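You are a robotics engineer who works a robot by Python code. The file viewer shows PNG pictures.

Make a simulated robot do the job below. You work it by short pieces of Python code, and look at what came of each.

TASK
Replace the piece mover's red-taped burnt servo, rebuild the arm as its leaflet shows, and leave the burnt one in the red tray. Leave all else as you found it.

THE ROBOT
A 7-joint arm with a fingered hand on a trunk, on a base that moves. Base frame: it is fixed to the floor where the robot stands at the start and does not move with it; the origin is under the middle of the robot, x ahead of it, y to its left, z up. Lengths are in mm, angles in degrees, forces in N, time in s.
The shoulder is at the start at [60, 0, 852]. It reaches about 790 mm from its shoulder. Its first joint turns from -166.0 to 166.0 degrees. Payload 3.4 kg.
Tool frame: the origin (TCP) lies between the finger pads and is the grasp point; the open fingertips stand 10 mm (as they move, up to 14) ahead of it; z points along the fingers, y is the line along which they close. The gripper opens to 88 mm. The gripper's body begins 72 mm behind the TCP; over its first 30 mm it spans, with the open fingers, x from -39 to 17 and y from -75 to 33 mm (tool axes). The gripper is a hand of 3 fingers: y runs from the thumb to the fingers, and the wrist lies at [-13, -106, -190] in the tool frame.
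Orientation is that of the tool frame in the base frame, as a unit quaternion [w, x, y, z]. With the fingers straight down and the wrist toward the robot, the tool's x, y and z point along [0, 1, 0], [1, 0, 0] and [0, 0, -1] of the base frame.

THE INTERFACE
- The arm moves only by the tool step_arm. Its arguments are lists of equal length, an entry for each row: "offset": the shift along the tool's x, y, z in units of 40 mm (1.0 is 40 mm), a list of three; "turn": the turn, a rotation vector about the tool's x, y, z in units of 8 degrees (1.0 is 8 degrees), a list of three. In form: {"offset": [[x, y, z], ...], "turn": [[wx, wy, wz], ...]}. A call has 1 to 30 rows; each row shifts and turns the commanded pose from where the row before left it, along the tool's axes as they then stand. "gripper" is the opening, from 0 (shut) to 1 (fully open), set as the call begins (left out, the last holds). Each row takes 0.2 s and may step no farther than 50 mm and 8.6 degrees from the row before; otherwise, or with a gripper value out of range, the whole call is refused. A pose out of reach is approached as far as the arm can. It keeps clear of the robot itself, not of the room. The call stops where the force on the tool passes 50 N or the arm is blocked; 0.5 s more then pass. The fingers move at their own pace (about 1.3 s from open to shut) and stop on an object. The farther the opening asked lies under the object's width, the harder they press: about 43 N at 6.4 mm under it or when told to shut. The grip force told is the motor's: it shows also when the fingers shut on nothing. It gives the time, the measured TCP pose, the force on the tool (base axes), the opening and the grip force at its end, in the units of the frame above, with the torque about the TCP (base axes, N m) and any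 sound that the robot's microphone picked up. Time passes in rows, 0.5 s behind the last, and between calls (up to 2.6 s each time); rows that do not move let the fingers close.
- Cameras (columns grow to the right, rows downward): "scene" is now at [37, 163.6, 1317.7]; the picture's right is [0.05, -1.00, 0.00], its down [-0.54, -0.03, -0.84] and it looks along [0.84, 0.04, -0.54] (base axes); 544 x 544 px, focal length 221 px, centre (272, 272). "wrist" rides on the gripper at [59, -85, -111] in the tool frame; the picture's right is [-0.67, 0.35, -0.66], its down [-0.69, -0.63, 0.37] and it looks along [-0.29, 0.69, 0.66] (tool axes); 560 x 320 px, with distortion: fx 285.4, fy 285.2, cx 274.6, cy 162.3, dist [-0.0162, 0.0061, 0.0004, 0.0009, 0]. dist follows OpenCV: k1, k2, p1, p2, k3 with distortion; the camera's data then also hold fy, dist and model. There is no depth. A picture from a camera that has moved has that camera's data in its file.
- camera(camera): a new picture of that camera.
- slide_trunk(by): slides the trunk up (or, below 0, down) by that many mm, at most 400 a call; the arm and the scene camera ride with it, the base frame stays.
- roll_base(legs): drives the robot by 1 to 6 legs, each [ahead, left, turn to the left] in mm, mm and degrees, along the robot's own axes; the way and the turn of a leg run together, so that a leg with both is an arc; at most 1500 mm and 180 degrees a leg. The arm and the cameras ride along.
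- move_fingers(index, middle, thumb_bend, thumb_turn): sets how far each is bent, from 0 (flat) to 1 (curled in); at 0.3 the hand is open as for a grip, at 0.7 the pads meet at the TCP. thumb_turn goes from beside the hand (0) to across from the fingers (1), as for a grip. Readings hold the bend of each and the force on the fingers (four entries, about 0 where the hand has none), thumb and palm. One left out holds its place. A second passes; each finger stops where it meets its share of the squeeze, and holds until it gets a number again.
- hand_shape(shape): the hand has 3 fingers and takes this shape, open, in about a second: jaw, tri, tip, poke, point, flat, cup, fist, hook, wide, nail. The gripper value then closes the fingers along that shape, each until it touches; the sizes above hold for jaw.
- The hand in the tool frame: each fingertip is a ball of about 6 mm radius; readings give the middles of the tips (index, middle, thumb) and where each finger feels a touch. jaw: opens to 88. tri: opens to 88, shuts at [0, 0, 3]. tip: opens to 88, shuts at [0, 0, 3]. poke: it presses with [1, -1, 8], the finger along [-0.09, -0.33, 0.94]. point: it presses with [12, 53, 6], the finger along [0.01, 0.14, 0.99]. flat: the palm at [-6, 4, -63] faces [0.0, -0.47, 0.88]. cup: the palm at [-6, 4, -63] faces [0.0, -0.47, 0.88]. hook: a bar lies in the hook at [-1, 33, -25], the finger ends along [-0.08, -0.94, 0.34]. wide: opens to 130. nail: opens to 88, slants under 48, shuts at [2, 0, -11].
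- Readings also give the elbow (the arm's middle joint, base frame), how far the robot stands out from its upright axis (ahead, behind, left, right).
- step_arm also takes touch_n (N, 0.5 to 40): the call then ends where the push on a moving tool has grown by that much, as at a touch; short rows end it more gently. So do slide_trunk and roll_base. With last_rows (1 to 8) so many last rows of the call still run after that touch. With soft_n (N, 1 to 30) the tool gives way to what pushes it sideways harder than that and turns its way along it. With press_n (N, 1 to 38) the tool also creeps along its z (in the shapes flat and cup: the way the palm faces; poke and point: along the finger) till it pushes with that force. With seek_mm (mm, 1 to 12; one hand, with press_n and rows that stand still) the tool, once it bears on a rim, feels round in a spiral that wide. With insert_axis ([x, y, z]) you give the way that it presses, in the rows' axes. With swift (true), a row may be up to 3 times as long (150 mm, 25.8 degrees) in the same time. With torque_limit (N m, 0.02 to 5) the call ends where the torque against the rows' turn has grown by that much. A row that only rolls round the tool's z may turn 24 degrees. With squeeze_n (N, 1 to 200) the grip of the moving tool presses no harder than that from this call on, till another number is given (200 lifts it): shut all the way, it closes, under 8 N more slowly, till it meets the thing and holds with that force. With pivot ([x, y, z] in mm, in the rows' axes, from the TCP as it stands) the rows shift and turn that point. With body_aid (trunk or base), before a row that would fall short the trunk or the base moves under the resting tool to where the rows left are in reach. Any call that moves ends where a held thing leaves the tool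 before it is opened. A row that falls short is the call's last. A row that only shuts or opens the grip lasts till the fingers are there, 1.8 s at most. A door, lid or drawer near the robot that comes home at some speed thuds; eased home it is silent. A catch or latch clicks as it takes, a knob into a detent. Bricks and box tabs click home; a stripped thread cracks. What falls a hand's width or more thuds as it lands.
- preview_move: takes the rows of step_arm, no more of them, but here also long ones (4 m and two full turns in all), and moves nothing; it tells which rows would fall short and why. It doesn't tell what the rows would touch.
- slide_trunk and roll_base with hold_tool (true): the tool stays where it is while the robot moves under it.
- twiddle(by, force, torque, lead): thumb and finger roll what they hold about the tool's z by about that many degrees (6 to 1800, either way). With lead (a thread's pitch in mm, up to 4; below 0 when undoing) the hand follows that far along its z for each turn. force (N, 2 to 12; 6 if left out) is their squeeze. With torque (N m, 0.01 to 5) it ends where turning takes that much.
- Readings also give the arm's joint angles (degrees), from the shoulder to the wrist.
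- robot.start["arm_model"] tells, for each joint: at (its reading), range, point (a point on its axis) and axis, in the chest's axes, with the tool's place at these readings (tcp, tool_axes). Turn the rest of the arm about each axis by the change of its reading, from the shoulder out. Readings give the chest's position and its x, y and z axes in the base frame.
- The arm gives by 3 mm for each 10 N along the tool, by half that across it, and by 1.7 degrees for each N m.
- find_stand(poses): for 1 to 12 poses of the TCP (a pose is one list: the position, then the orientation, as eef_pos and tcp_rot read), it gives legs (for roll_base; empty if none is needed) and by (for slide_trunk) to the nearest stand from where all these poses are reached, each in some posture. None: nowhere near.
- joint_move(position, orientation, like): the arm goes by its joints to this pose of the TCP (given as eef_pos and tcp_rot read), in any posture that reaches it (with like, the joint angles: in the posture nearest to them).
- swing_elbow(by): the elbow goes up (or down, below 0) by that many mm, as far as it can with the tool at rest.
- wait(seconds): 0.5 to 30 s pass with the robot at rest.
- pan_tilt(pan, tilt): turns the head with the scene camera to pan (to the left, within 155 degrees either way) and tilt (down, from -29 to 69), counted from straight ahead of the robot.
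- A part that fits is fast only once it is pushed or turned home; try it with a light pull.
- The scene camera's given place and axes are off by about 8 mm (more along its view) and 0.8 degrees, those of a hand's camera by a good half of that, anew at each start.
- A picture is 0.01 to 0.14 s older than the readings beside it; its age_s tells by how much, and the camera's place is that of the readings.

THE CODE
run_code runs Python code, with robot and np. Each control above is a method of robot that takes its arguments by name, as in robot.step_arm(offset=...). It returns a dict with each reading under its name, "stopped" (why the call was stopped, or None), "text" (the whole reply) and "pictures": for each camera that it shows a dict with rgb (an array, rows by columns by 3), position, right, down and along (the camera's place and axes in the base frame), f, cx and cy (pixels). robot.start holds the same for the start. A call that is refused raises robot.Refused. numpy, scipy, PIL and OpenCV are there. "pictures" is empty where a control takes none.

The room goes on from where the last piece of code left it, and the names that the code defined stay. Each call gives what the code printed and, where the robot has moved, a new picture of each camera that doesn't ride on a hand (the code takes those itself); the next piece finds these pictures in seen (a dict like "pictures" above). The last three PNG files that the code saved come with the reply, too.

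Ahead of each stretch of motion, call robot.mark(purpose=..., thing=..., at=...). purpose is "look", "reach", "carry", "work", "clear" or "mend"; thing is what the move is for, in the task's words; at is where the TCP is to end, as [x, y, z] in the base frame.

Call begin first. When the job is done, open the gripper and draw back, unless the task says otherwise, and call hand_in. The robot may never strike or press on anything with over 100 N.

Request:
begin()

```text
The code runs in /workdir/runs/start0.
clock: 0.0
eef_pos: [357.2, -186.4, 942.0]
tcp_rot: [-0.001, 0.707, 0.707, 0.0]
contact_force: [0.3, 0.7, -0.2]
torque: [0.01, -0.01, -0.03]
gripper_width: 87.5
finger_force: 0.1
shape: jaw
bend: [0.3, 0.3, 0.3, 0.97]
finger forces: [0.0, 0.0, 0.0, 0.0, 0.0, 0.1]
fingertips: [[4.8, 49.6, 2.1], [-8.6, 49.6, 3.0], [0.3, -50.1, 1.2]]
joint angles: [18.7, -16.7, -21.9, 107.9, 20.0, 60.2, -47.1]
elbow: [14.1, 2.6, 1112.7]
trunk travel left (down, up): [-325.0, 265.0]
robot x, y, heading: [2.7, 3.4, -0.1]
stands out: [421.0, 245.0, 238.0, 250.0]
chest position: [-0.6, 0.4, 852.1]
chest axes: [[1.0, 0.0, 0.0007], [0.0, 1.0, -0.0003], [-0.0007, 0.0003, 1.0]]
head pan, tilt: [3.0, 32.6]
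at 0 s; pictures: scene
```

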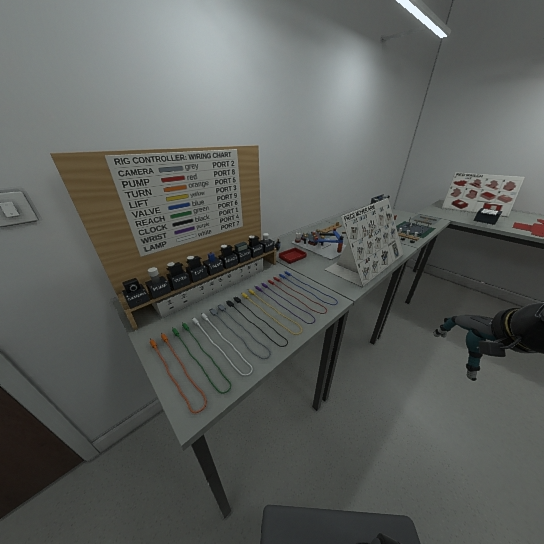

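```python
from PIL import Image
import numpy as np, json
print(robot.start.keys())
print({k:v for k,v in robot.start.items() if k not in ('pictures','text')})
p=robot.start['pictures']['scene']
print({k:v for k,v in p.items() if k!='rgb'})
im=Image.fromarray(p['rgb'])
im.crop((260,150,544,330)).resize((1420,900),Image.LANCZOS).save('a.png')
w=robot.camera(camera='wrist')
print(w.keys())
pw=w['pictures']['wrist']
print({k:v for k,v in pw.items() if k!='rgb'})
Image.fromarray(pw['rgb']).resize((1120,640),Image.LANCZOS).save('b.png')
```

```text
dict_keys(['stopped', 'text', 'clock', 'eef_pos', 'tcp_rot', 'contact_force', 'torque', 'gripper_width', 'finger_force', 'shape', 'bend', 'finger forces', 'fingertips', 'joint angles', 'elbow', 'trunk travel left (down, up)', 'robot x, y, heading', 'stands out', 'chest position', 'chest axes', 'head pan, tilt', 'pictures', 'arm_model'])
{'stopped': None, 'clock': 0.0, 'eef_pos': [357.2, -186.4, 942.0], 'tcp_rot': [-0.001, 0.707, 0.707, 0.0], 'contact_force': [0.3, 0.7, -0.2], 'torque': [0.01, -0.01, -0.03], 'gripper_width': 87.5, 'finger_force': 0.1, 'shape': 'jaw', 'bend': [0.3, 0.3, 0.3, 0.97], 'finger forces': [0.0, 0.0, 0.0, 0.0, 0.0, 0.1], 'fingertips': [[4.8, 49.6, 2.1], [-8.6, 49.6, 3.0], [0.3, -50.1, 1.2]], 'joint angles': [18.7, -16.7, -21.9, 107.9, 20.0, 60.2, -47.1], 'elbow': [14.1, 2.6, 1112.7], 'trunk travel left (down, up)': [-325.0, 265.0], 'robot x, y, heading': [2.7, 3.4, -0.1], 'stands out': [421.0, 245.0, 238.0, 250.0], 'chest position': [-0.6, 0.4, 852.1], 'chest axes': [[1.0, 0.0, 0.0007], [0.0, 1.0, -0.0003], [-0.0007, 0.0003, 1.0]], 'head pan, tilt': [3.0, 32.6], 'arm_model': {'at': [18.71, -16.71, -21.88, 107.92, 20.01, 60.22, -47.08], 'range': [[-164.0, 164.0], [-84.0, 118.0], [-147.0, 147.0], [2.0, 147.0],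 [-164.0, 164.0], [-115.0, 115.0], [-172.0, 172.0]], 'point': [[60.5, -0.2, -153.2], [60.6, -0.3, 0.3], [39.4, 6.9, 75.1], [14.6, 1.8, 258.9], [90.0, -65.1, 288.8], [252.9, -199.3, 280.0], [294.9, -199.3, 224.0]], 'axis': [[-0.0007, 0.0003, -1.0], [0.3209, 0.9471, 0.0001], [-0.2716, 0.092, 0.958], [0.6359, 0.7644, 0.1069], [0.771, -0.6355, -0.0416], [0.5851, 0.6809, 0.4405], [0.6012, 0.0003, -0.7991]], 'slides': [False, False, False, False, False, False, False], 'tcp': [358.6, -186.6, 90.1], 'tool_axes': [[-0.0001, 1.0, 0.0003], [1.0, 0.0001, -0.0008], [-0.0008, 0.0003, -1.0]]}}
{'position': array([  37. ,  163.6, 1317.7]), 'right': array([ 5.290e-02, -9.986e-01,  3.000e-04]), 'down': array([-0.5379, -0.0288, -0.8425]), 'along': array([ 0.8414,  0.0444, -0.5387]), 'f': 220.6, 'cx': 272.0, 'cy': 272.0, 'age_s': 0.036}
dict_keys(['stopped', 'text', 'taken', 'pictures'])
{'position': array([ 272.9, -126.2, 1052.8]), 'right': array([ 0.3491, -0.6693,  0.6559]), 'down': array([-0.6279, -0.6866, -0.3665]), 'along': array([ 0.6956, -0.2839, -0.66  ]), 'f': 285.4, 'cx': 274.6, 'cy': 162.3, 'fy': 285.2, 'dist': array([-0.0162,  0.0061,  0.0004,  0.0009,  0.    ]), 'model': 'radial', 'age_s': 0.039}
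at 0 s; pictures: a.png, b.png
```

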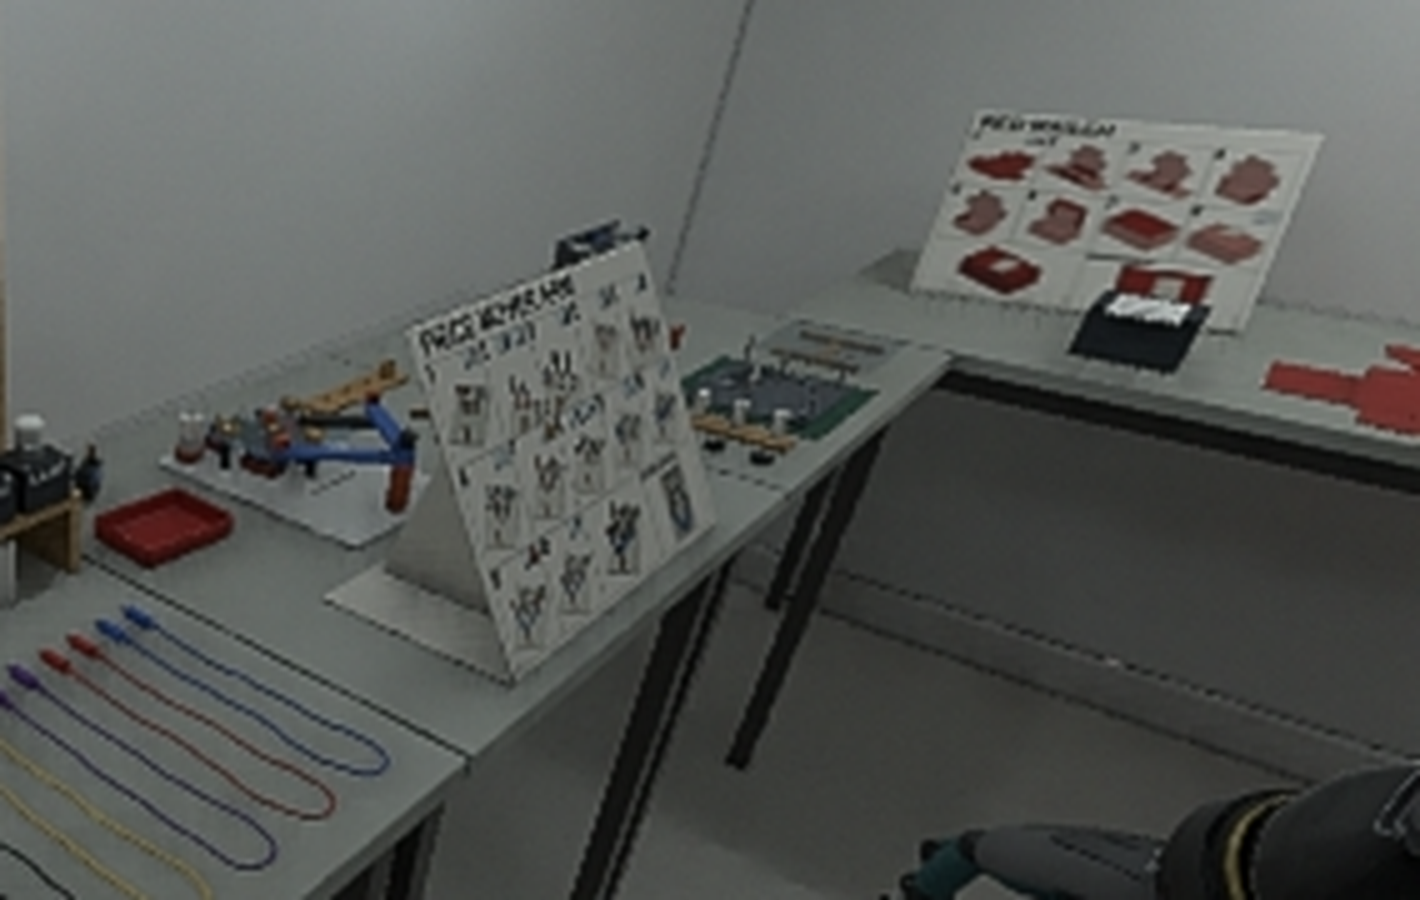

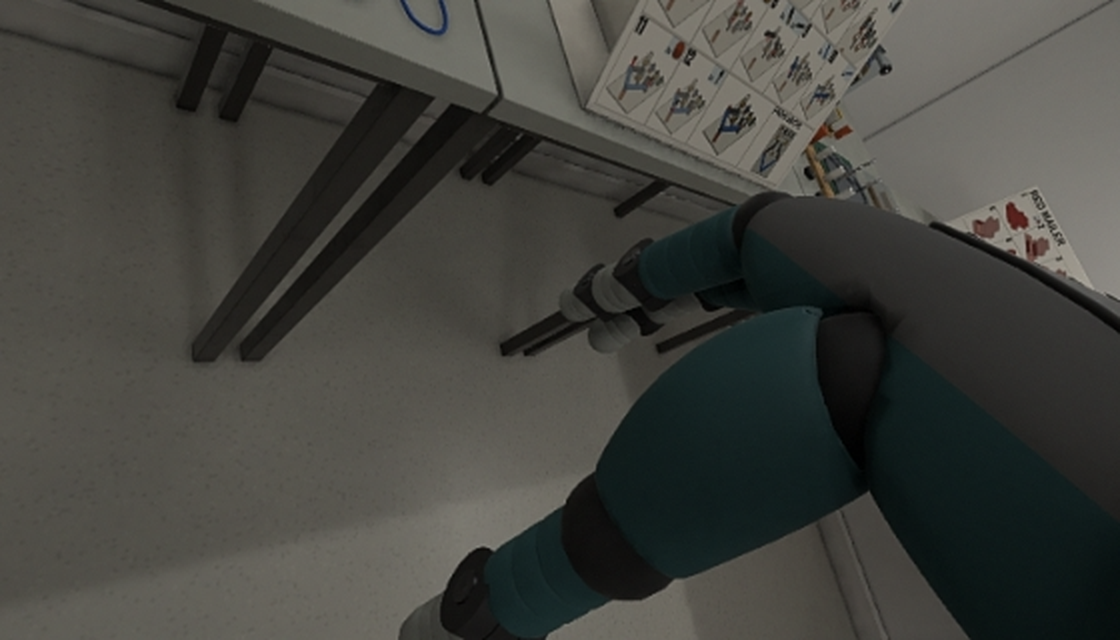

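```python
import cv2
def ray(p,u,v):
    if 'dist' in p and p.get('dist') is not None:
        K=np.array([[p['f'],0,p['cx']],[0,p.get('fy',p['f']),p['cy']],[0,0,1]])
        x,y=cv2.undistortPoints(np.array([[[u,v]]],float),K,np.array(p['dist'],float))[0,0]
    else:
        x=(u-p['cx'])/p['f']; y=(v-p['cy'])/p['f']
    d=np.array(p['right'])*x+np.array(p['down'])*y+np.array(p['along'])
    return np.array(p['position'],float),d/np.linalg.norm(d)
def onz(p,u,v,z):
    o,d=ray(p,u,v); return o+d*(z-o[2])/d[2]
def proj(p,P):
    P=np.atleast_2d(np.array(P,float))-np.array(p['position'])
    c=np.stack([P@p['right'],P@p['down'],P@p['along']],1)
    x=c[:,0]/c[:,2]; y=c[:,1]/c[:,2]
    if 'dist' in p and p.get('dist') is not None:
        k1,k2,p1,p2,k3=p['dist']; r2=x*x+y*y; s=1+k1*r2+k2*r2**2+k3*r2**3
        x,y=x*s+2*p1*x*y+p2*(r2+2*x*x), y*s+p1*(r2+2*y*y)+2*p2*x*y
    return np.stack([p['f']*x+p['cx'],p.get('fy',p['f'])*y+p['cy']],1)
def tri(obs):
    A=np.zeros((3,3));b=np.zeros(3)
    for p,u,v in obs:
        o,d=ray(p,u,v);M=np.eye(3)-np.outer(d,d);A+=M;b+=M@o
    X=np.linalg.solve(A,b)
    return X,[float(np.linalg.norm(proj(p,X)[0]-[u,v])) for p,u,v in obs]
S0=p; W0=pw
print('leg feet',onz(S0,227,516,0),onz(S0,316,409,0),onz(S0,325,401,0),onz(S0,373,344,0),onz(S0,408,304,0))
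print('junction',tri([(S0,353.5,301),(W0,250,48)]))
print('leaflet corner',tri([(S0,362.5,286),(W0,293,53)]))
print('leaflet corner2',tri([(S0,403,255),(W0,387,94)]))
for z in (700,750,800):
    print(z,[np.round(onz(S0,u,v,z)) for u,v in [(183,445),(353.5,301),(362.5,286),(403,255),(449,221),(293,256),(332,259),(292,242),(277,261)]])
```

```text
leg feet [248.1464764  357.36117712   0.        ] [679.67667275 -50.66294688   0.        ] [ 726.40582047 -107.73367946    0.        ] [1154.69588979 -520.24392406    0.        ] [1624.44838538 -983.960465      0.        ]
junction (array([ 676.30166393, -102.56540001,  797.66958839]), [1.1977486100508166, 2.838029472292753])
leaflet corner (array([ 756.41484231, -156.23576541,  808.35053392]), [1.07055437955332, 2.3822599993012767])
leaflet corner2 (array([ 987.01038624, -404.17034617,  825.61129955]), [0.008909046027736506, 0.024224229075195183])
700 [array([242., 382., 700.]), array([ 789., -149.,  700.]), array([ 902., -219.,  700.]), array([1229., -549.,  700.]), array([ 1849., -1185.,   700.]), array([1182.,  101.,  700.]), array([1158., -121.,  700.]), array([1376.,  102.,  700.]), array([1118.,  192.,  700.])]
750 [array([225., 365., 750.]), array([ 728., -123.,  750.]), array([ 832., -188.,  750.]), array([1133., -491.,  750.]), array([ 1702., -1076.,   750.]), array([1090.,  106.,  750.]), array([1067.,  -98.,  750.]), array([1268.,  107.,  750.]), array([1031.,  190.,  750.])]
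800 [array([209., 347., 800.]), array([667., -98., 800.]), array([ 762., -157.,  800.]), array([1036., -434.,  800.]), array([1556., -966.,  800.]), array([997., 111., 800.]), array([977., -75., 800.]), array([1159.,  112.,  800.]), array([943., 188., 800.])]
at 0 s; pictures: none, as the robot has not moved
```

```python
robot.mark(purpose="look",thing="the way to the piece mover's table",at=[357,-186,942])
r=robot.pan_tilt(pan=-45,tilt=38)
print(r['text'])
```

```text
clock: 1.6
eef_pos: [357.5, -186.1, 941.9]
tcp_rot: [0.0, 0.707, 0.707, 0.001]
contact_force: [-0.5, -0.3, -0.7]
torque: [-0.03, 0.01, -0.02]
gripper_width: 87.5
finger_force: 0.1
shape: jaw
bend: [0.3, 0.3, 0.3, 0.97]
finger forces: [0.0, 0.0, 0.0, 0.0, 0.1, 0.0]
fingertips: [[4.8, 49.6, 2.1], [-8.6, 49.6, 3.0], [0.3, -50.1, 1.2]]
joint angles: [18.7, -16.7, -21.8, 108.0, 20.0, 60.1, -47.0]
elbow: [13.3, 4.0, 1111.1]
trunk travel left (down, up): [-325.0, 265.0]
robot x, y, heading: [2.7, 3.4, -0.1]
stands out: [421.0, 245.0, 237.0, 249.0]
chest position: [-0.6, 0.3, 852.1]
chest axes: [[1.0, 0.0, 0.0007], [0.0, 1.0, -0.0003], [-0.0007, 0.0003, 1.0]]
head pan, tilt: [-45.0, 38.0]
at 2 s; pictures: scene
```

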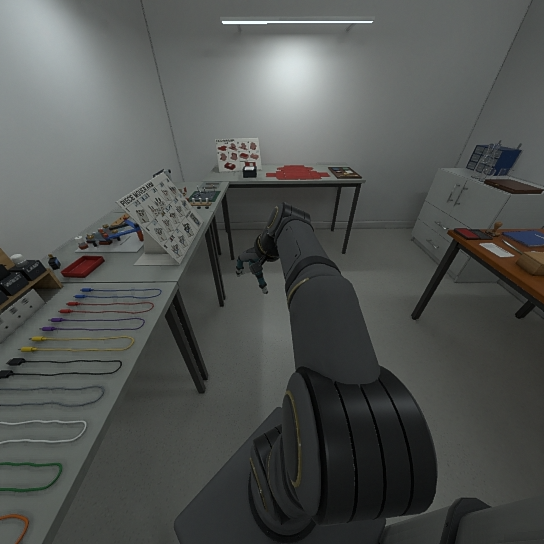

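```python
S1=seen['scene']
print({k:v for k,v in S1.items() if k!='rgb'})
def crop(p,box,s,name,gain=1.0,grid=0):
    from PIL import ImageDraw
    a=p['rgb'] if isinstance(p,dict) else p
    a=np.clip(255*((a/255.0)*gain),0,255).astype(np.uint8)
    im=Image.fromarray(a).crop(box).resize((int((box[2]-box[0])*s),int((box[3]-box[1])*s)),Image.BICUBIC)
    if grid:
        d=ImageDraw.Draw(im)
        for x in range((box[0]//grid+1)*grid,box[2],grid):
            X=(x-box[0]+.5)*s; d.line([(X,0),(X,8)],fill=(255,255,0)); d.text((X+2,8),str(x),fill=(255,255,0))
        for y in range((box[1]//grid+1)*grid,box[3],grid):
            Y=(y-box[1]+.5)*s; d.line([(0,Y),(8,Y)],fill=(255,255,0)); d.text((10,Y-5),str(y),fill=(255,255,0))
    im.save(name); return im
crop(S1,(40,150,240,300),7,'a.png',1.4,10)
```

```text
{'position': array([   6. ,   91.5, 1308.7]), 'right': array([-7.069e-01, -7.073e-01, -3.000e-04]), 'down': array([-0.4346,  0.4347, -0.7888]), 'along': array([ 0.5581, -0.5574, -0.6147]), 'f': 220.6, 'cx': 272.0, 'cy': 272.0, 'age_s': 0.036}
at 2 s; pictures: a.png
```

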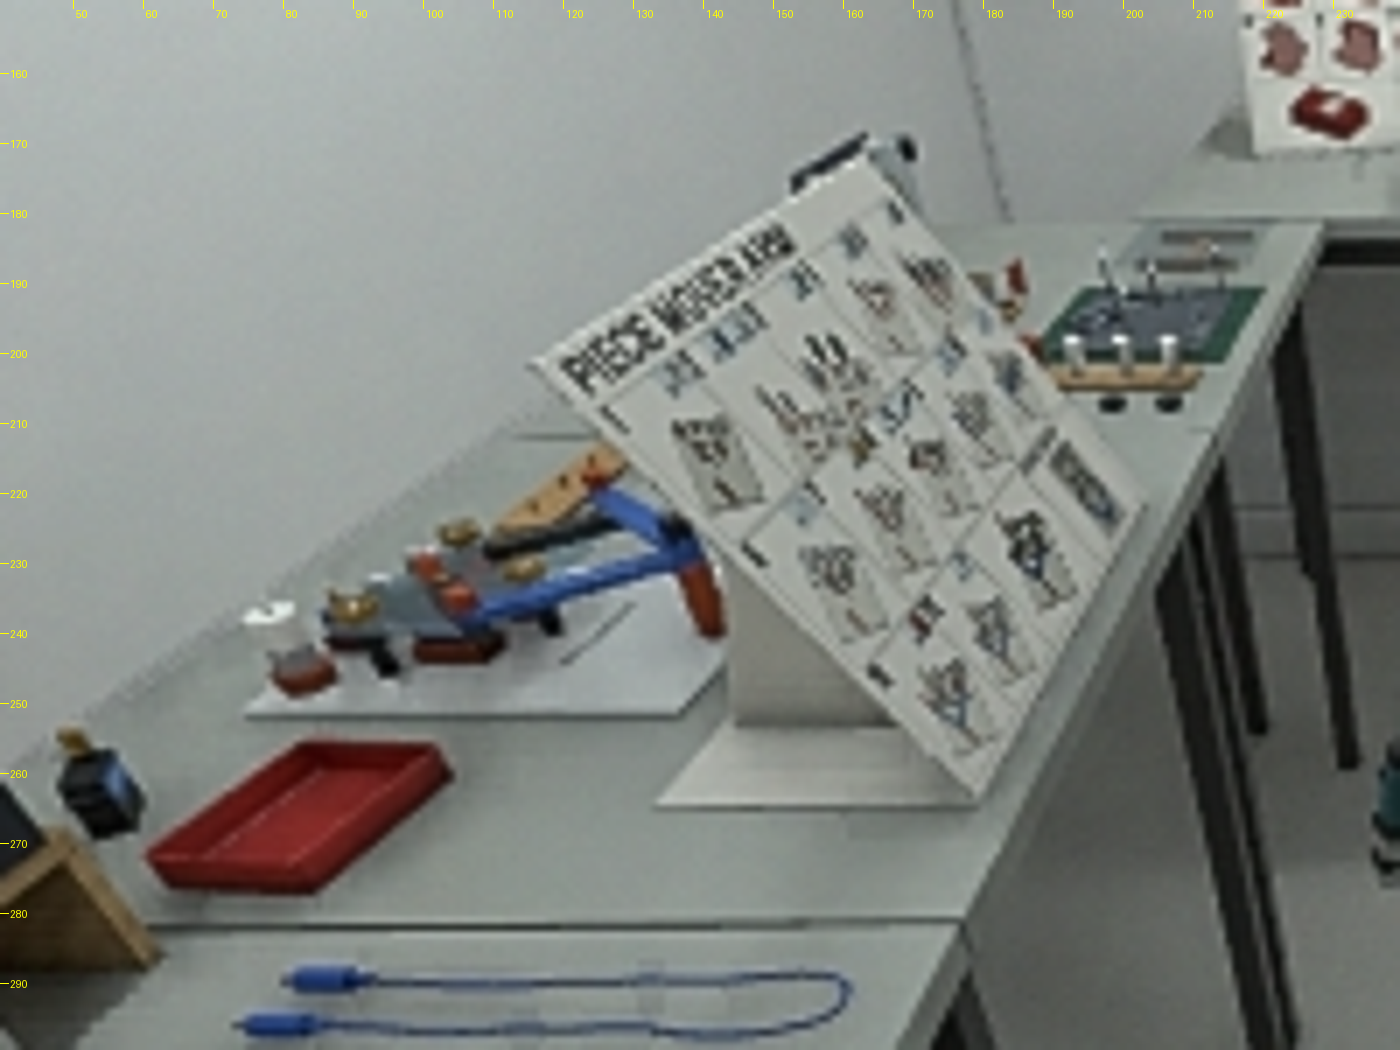

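```python
TH=np.radians(45.3)
eT=np.array([np.cos(TH),np.sin(TH),0]); eS=np.array([np.sin(TH),-np.cos(TH),0])
def st(P): 
    P=np.array(P); return np.round([P@eS,P@eT,P[2]],1)
for n,(u,v) in dict(junc=(177,280.5),junc2=(213,211.5),end=(228,182),lf1=(179,264),lf2=(203.5,222),lfb=(133,264.3),back=(112,211.7),plate1=(74.5,251.5),plate2=(136,251.5),servo=(53.5,268),tray1=(63,276),tray2=(84,277)).items():
    print(n,st(onz(S1,u,v,800)))
print(st(tri([(S0,342,215.5),(S1,115,201)])[0]), st(tri([(S0,389,198),(S1,163,172)])[0]))
print(st(tri([(S0,353.5,301),(S1,177,280.5),(W0,250,48)])[0]))
print(st(tri([(S0,362.5,286),(S1,179,264),(W0,293,53)])[0]))
print(st([2.7,3.4,0]))
```

```text
junc [545.  406.1 800. ]
junc2 [1164.3  405.   800. ]
end [1747.5  407.1  800. ]
lf1 [645.8 432.  800. ]
lf2 [1025.   426.6  800. ]
lfb [644.8 612.1 800. ]
back [1164.7  988.5  800. ]
plate1 [739.3 907.2 800. ]
plate2 [737.8 645.  800. ]
servo [622.1 905.7 800. ]
tray1 [572.9 832.9 800. ]
tray2 [566.7 752.  800. ]
[ 573.4  521.5 1078.3] [ 910.3  512.6 1078.4]
[554.8 406.8 794.6]
[648.7 425.8 804.5]
[-0.5  4.3  0. ]
at 2 s; pictures: none, as the robot has not moved
```

```python
robot.mark(purpose="look",thing="the piece mover's leaflet",at=[810,-950,942])
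r=robot.roll_base(legs=[[0,0,-44.6],[880,70,0]])
print(r['stopped'],r['robot x, y, heading'],st(r['robot x, y, heading']))
r=robot.pan_tilt(pan=90,tilt=45)
print(r['text'])
```

```text
None [664.4, -574.1, -45.3] [876.1  59.3 -45.3]
clock: 11.0
eef_pos: [779.9, -961.3, 941.7]
tcp_rot: [0.001, 0.925, 0.379, 0.001]
contact_force: [-0.7, 0.2, 0.0]
torque: [0.05, -0.03, -0.02]
gripper_width: 87.6
finger_force: 0.0
shape: jaw
bend: [0.3, 0.3, 0.3, 0.97]
finger forces: [0.0, 0.0, 0.0, 0.1, 0.0, 0.1]
fingertips: [[4.8, 49.6, 2.1], [-8.6, 49.6, 3.0], [0.3, -50.1, 1.2]]
joint angles: [18.7, -16.7, -21.9, 108.0, 20.0, 60.2, -47.1]
elbow: [671.6, -582.5, 1107.7]
trunk travel left (down, up): [-325.0, 265.0]
robot x, y, heading: [664.3, -574.0, -45.3]
stands out: [421.0, 276.0, 262.0, 268.0]
chest position: [661.7, -577.1, 852.7]
chest axes: [[0.702, -0.7122, 0.0007], [0.7122, 0.702, -0.0003], [-0.0003, 0.0008, 1.0]]
head pan, tilt: [90.0, 45.0]
at 11 s; pictures: scene
```

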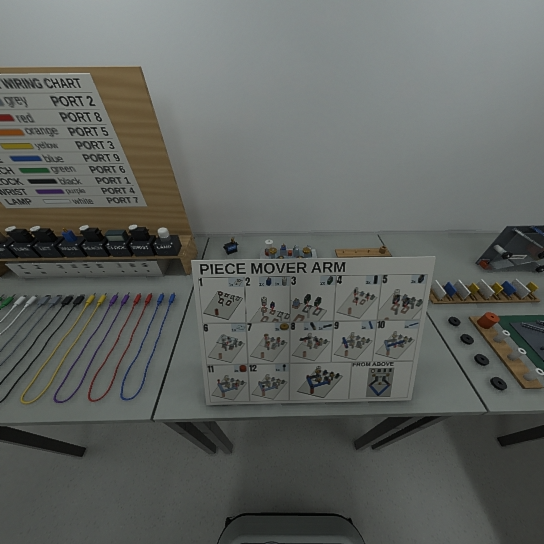

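```python
S2=seen['scene']
print({k:v for k,v in S2.items() if k!='rgb'}, st(S2['position']))
def avg(cam,n=6):
    ps=[robot.camera(camera=cam)['pictures'][cam] for i in range(n)]
    q=dict(ps[-1]); q['rgb']=np.mean([x['rgb'].astype(float) for x in ps],0)
    return q
S2=avg('scene')
crop(S2,(180,220,450,420),5,'a.png',1.4,10)
robot.mark(purpose="look",thing="the piece mover's leaflet",at=[780,-961,660])
r=robot.slide_trunk(by=-290)
r=robot.pan_tilt(pan=90,tilt=22)
S3=avg('scene')
print(st(S3['position']))
crop(S3,(0,60,544,480),3,'b.png',1.4,20)
```

```text
{'position': array([ 795.2, -360. , 1297.4]), 'right': array([ 7.020e-01, -7.122e-01,  7.000e-04]), 'down': array([-0.5033, -0.4968, -0.7071]), 'along': array([ 0.5039,  0.496 , -0.7072]), 'f': 220.6, 'cx': 272.0, 'cy': 272.0, 'age_s': 0.043} [ 818.4  303.5 1297.4]
[ 818.8  317.2 1049.2]
at 16 s; pictures: scene, a.png, b.png
```

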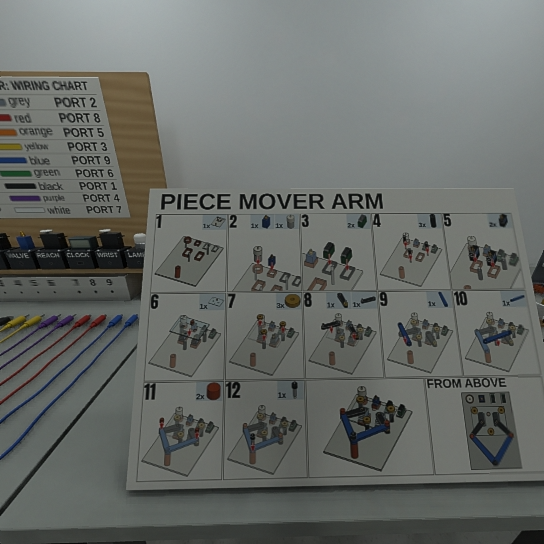

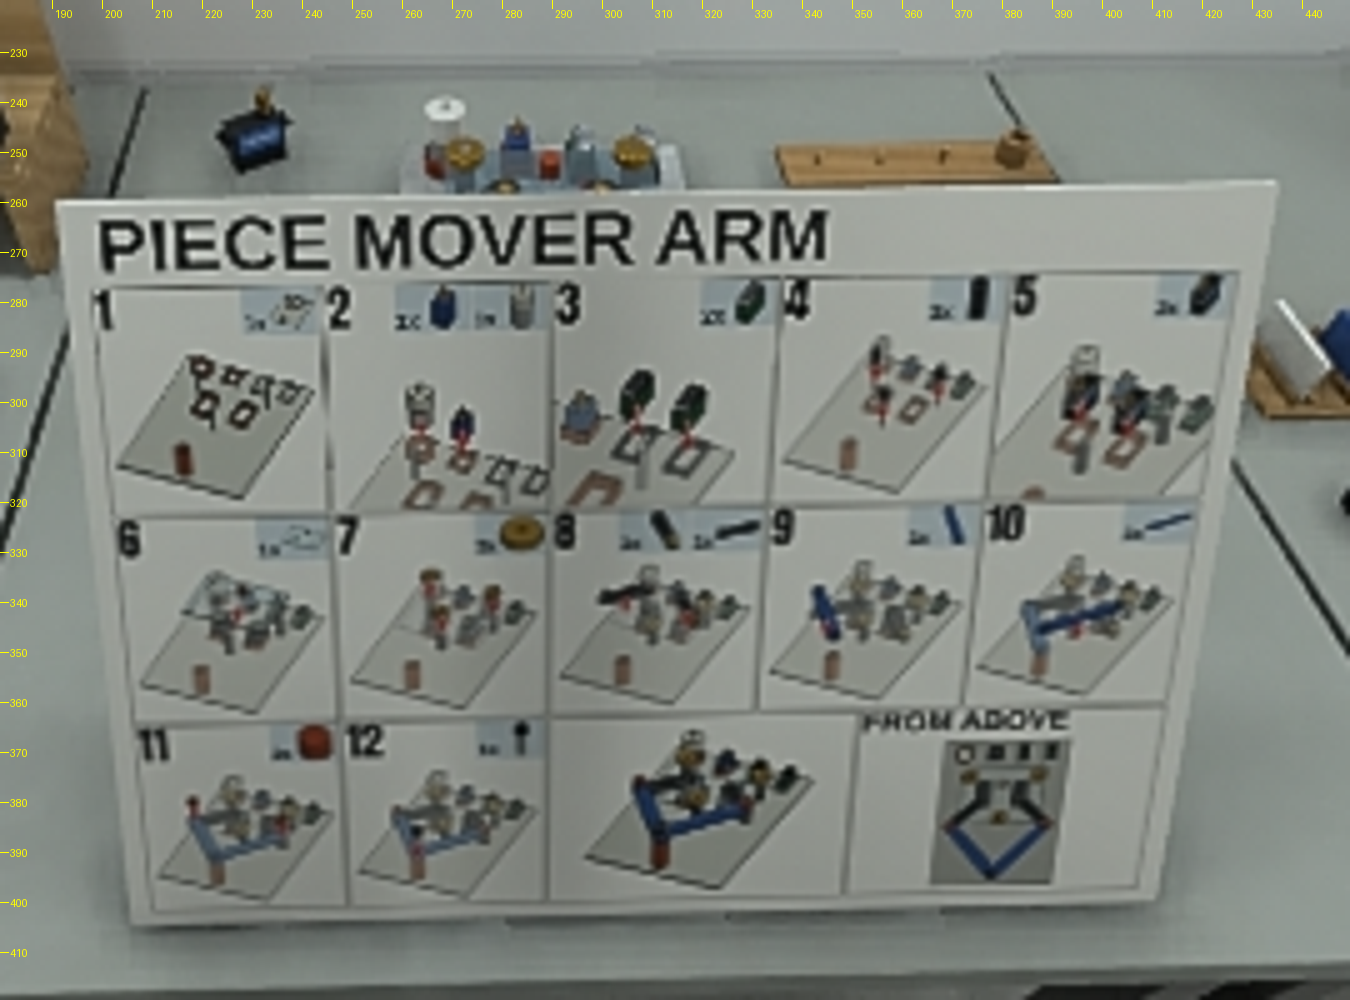

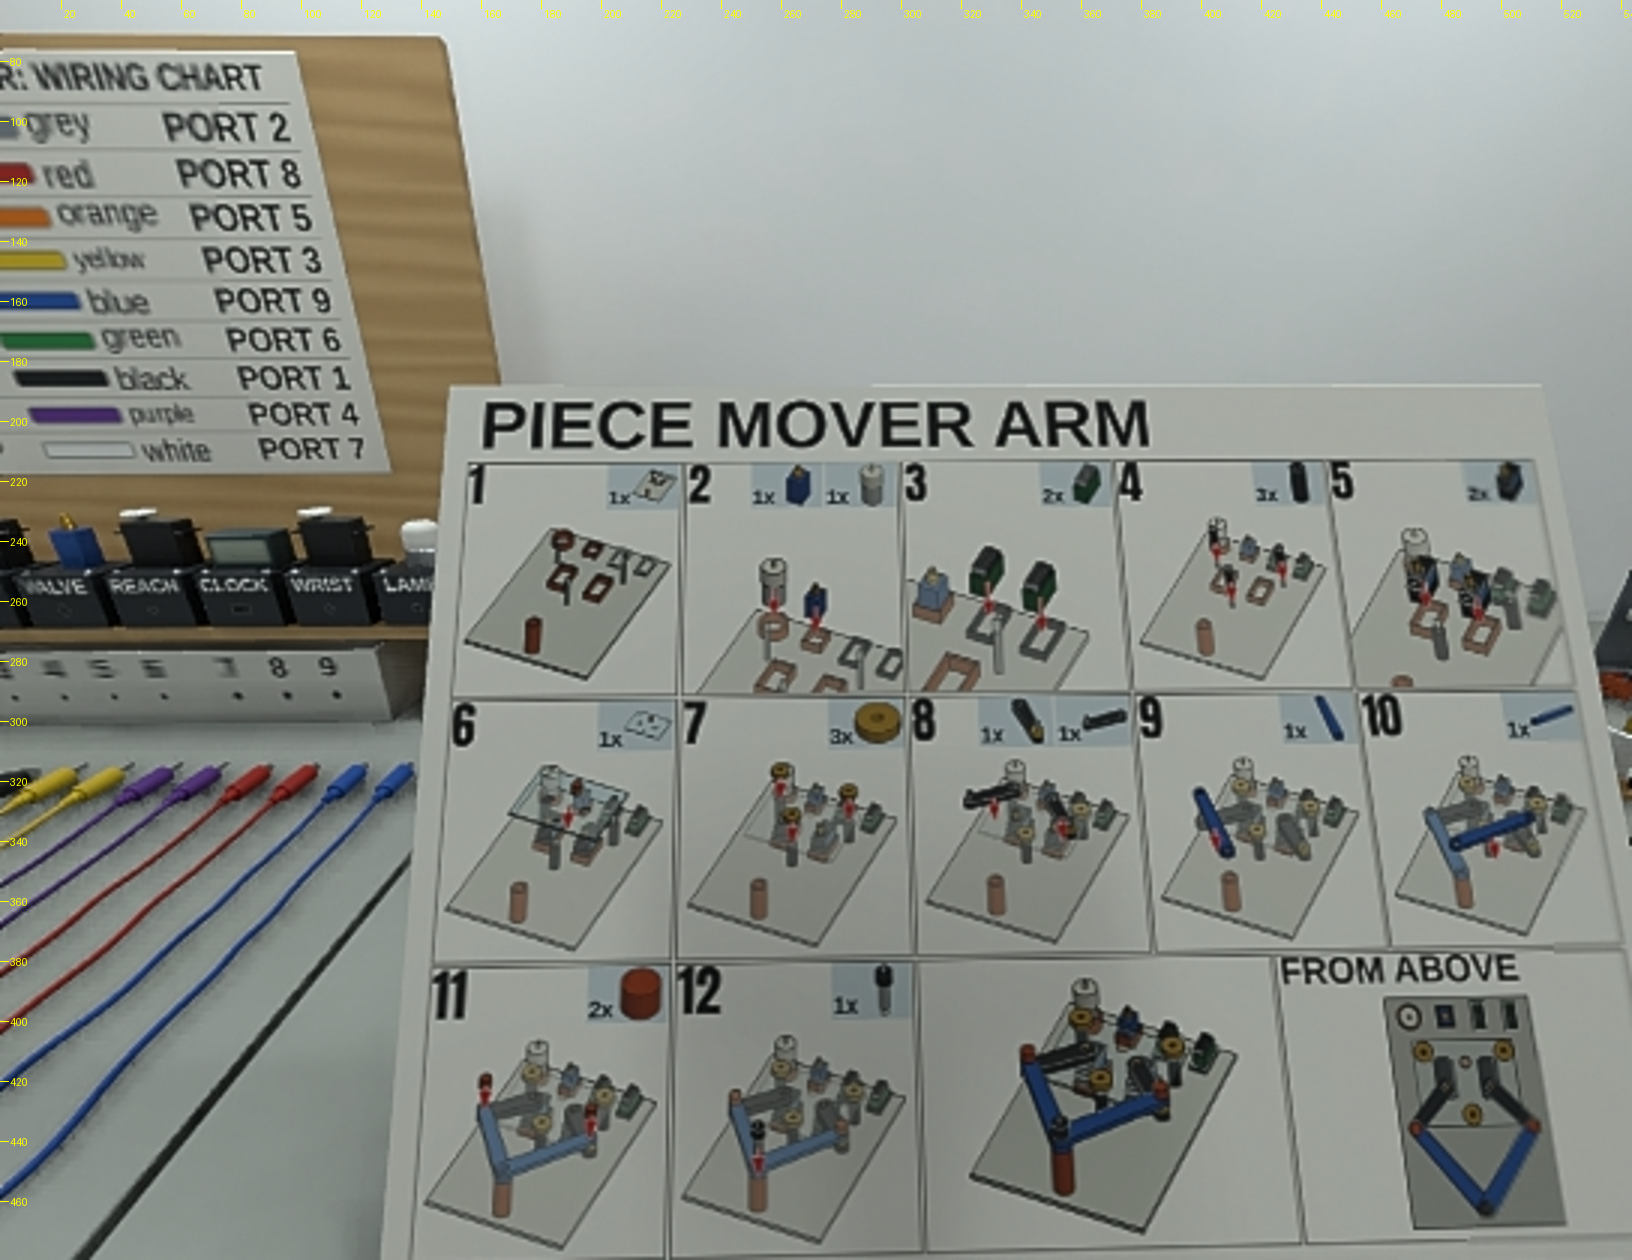

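```python
S3=avg('scene',16)
crop(S3,(140,285,385,385),7,'a.png',1.5)
crop(S3,(300,370,544,490),7,'b.png',1.5)
crop(S3,(370,205,544,385),7,'c.png',1.5)
```

```text
at 16 s; pictures: a.png, b.png, c.png
```

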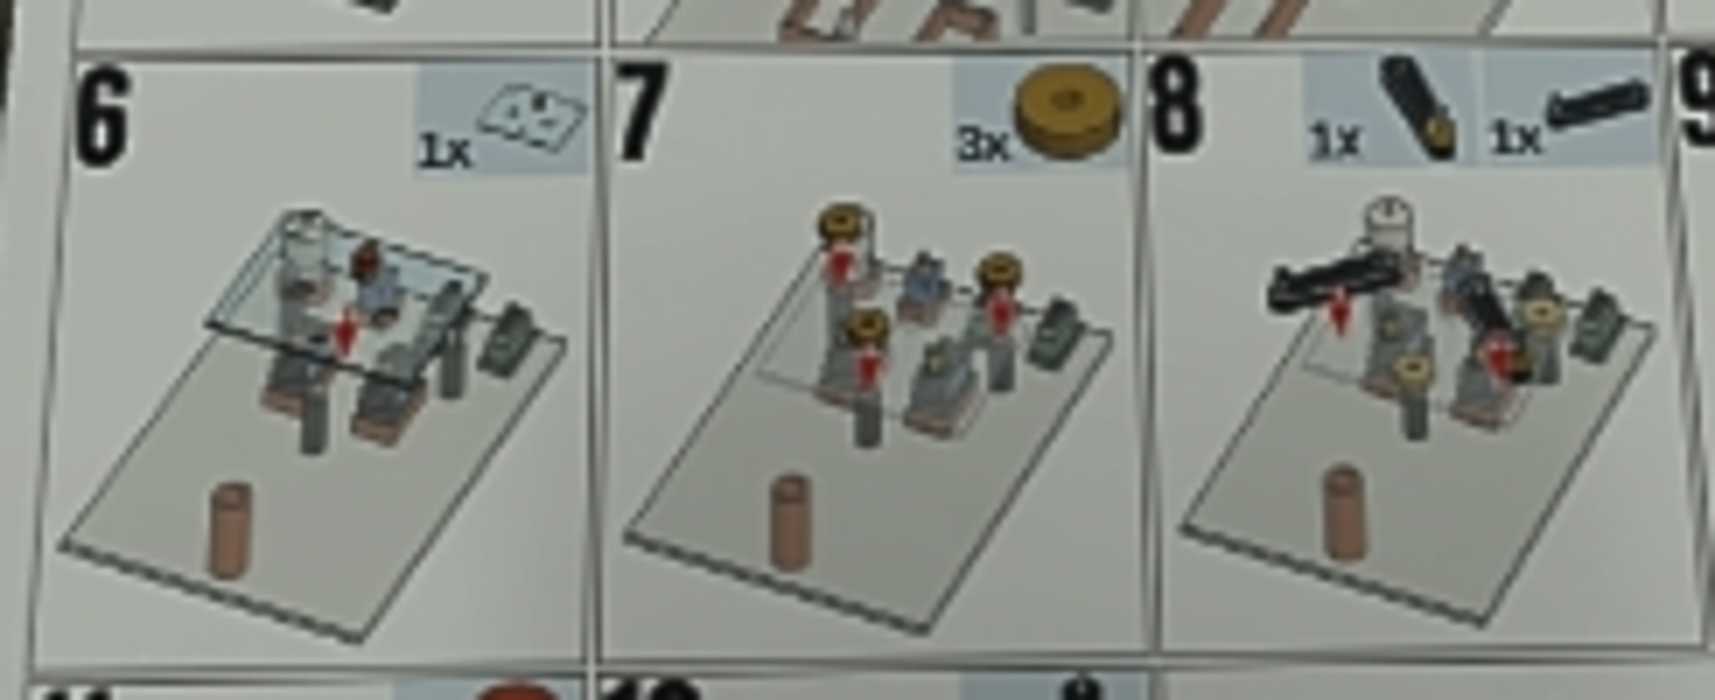

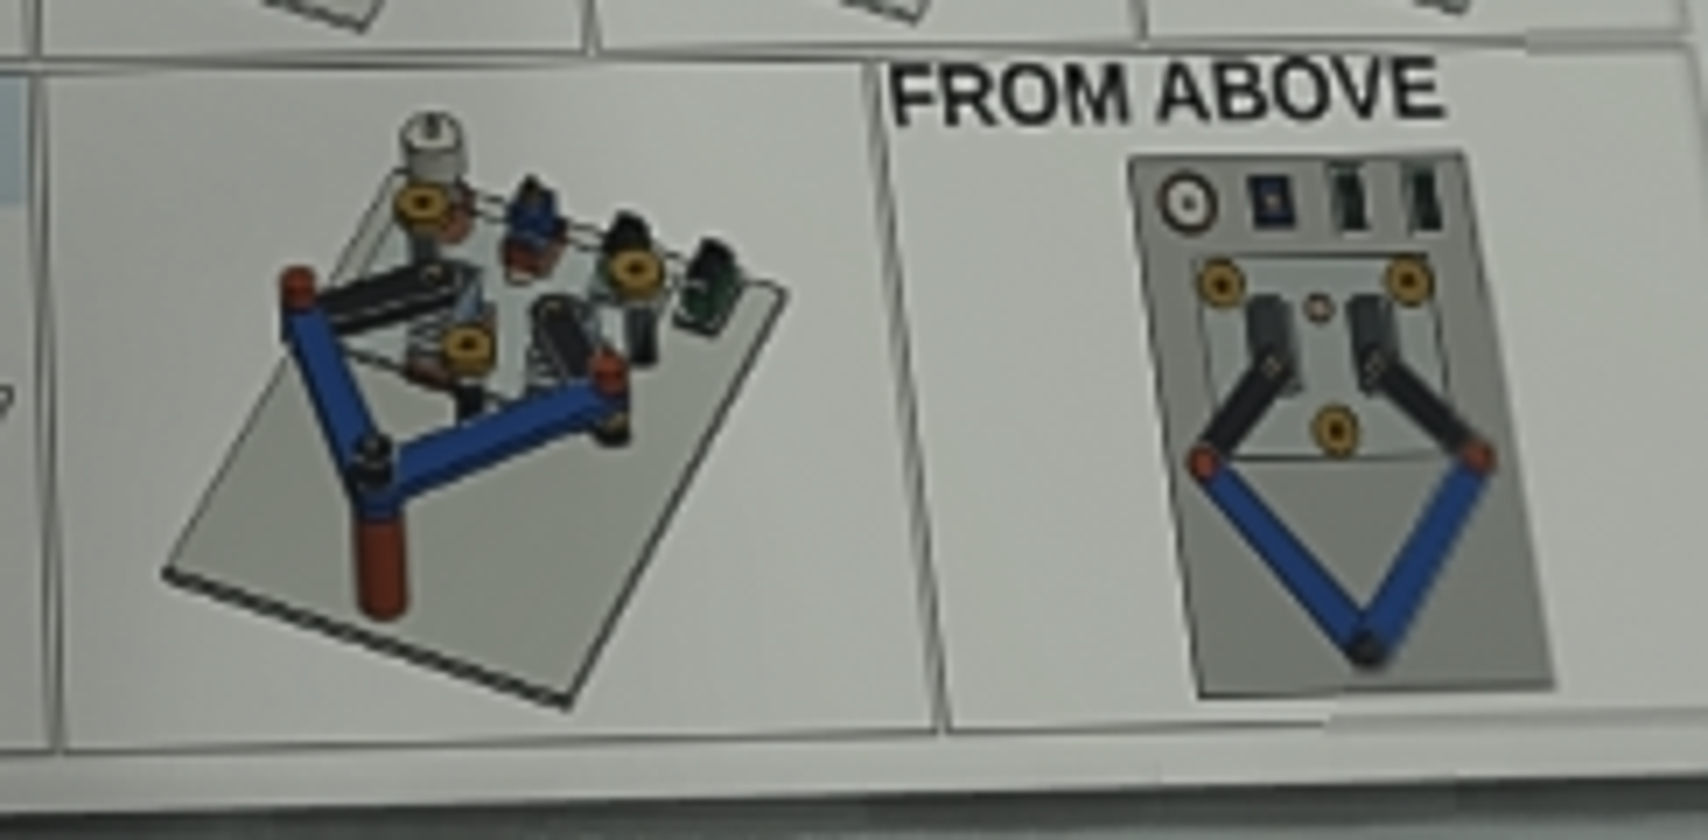

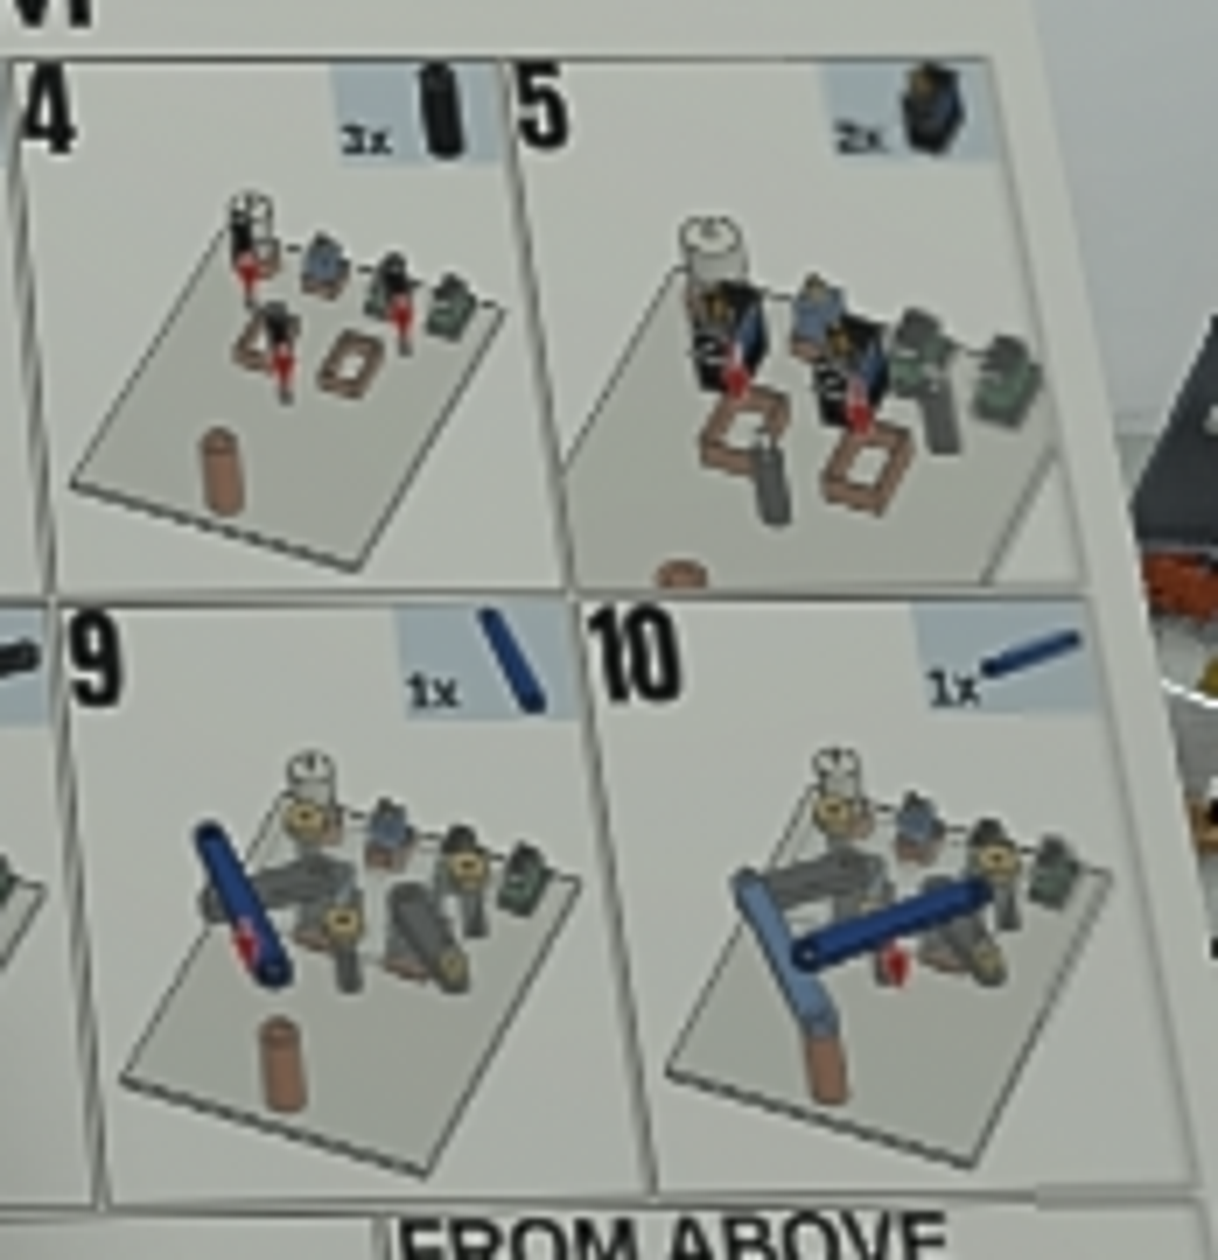

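```python
print(r['trunk travel left (down, up)'])
robot.mark(purpose="look",thing="the piece mover",at=[780,-961,1200])
r=robot.slide_trunk(by=400)
r=robot.slide_trunk(by=r['trunk travel left (down, up)'][1]-2)
r=robot.pan_tilt(pan=90,tilt=62)
print(r['text'])
S4=avg('scene',10)
print(st(S4['position']))
crop(S4,(180,190,380,330),8,'a.png',1.4,10)
```

```text
[-35.0, 555.0]
clock: 25.5
eef_pos: [779.8, -962.0, 1204.2]
tcp_rot: [0.002, 0.925, 0.379, 0.0]
contact_force: [-0.6, -0.4, -0.5]
torque: [-0.03, 0.0, 0.0]
gripper_width: 87.6
finger_force: 0.1
shape: jaw
bend: [0.3, 0.3, 0.3, 0.97]
finger forces: [0.1, 0.0, 0.0, 0.1, 0.0, 0.0]
fingertips: [[4.8, 49.6, 2.1], [-8.6, 49.6, 3.0], [0.3, -50.1, 1.2]]
joint angles: [18.4, -16.7, -22.2, 107.9, 20.0, 60.1, -47.1]
elbow: [674.8, -583.8, 1370.7]
trunk travel left (down, up): [-588.0, 2.0]
robot x, y, heading: [664.2, -574.0, -45.3]
stands out: [421.0, 276.0, 262.0, 268.0]
chest position: [660.5, -575.4, 1114.1]
chest axes: [[0.702, -0.7122, 0.0007], [0.7122, 0.702, -0.0003], [-0.0003, 0.0008, 1.0]]
head pan, tilt: [90.0, 62.0]
[ 818.   284.  1536.7]
at 25 s; pictures: scene, a.png
```

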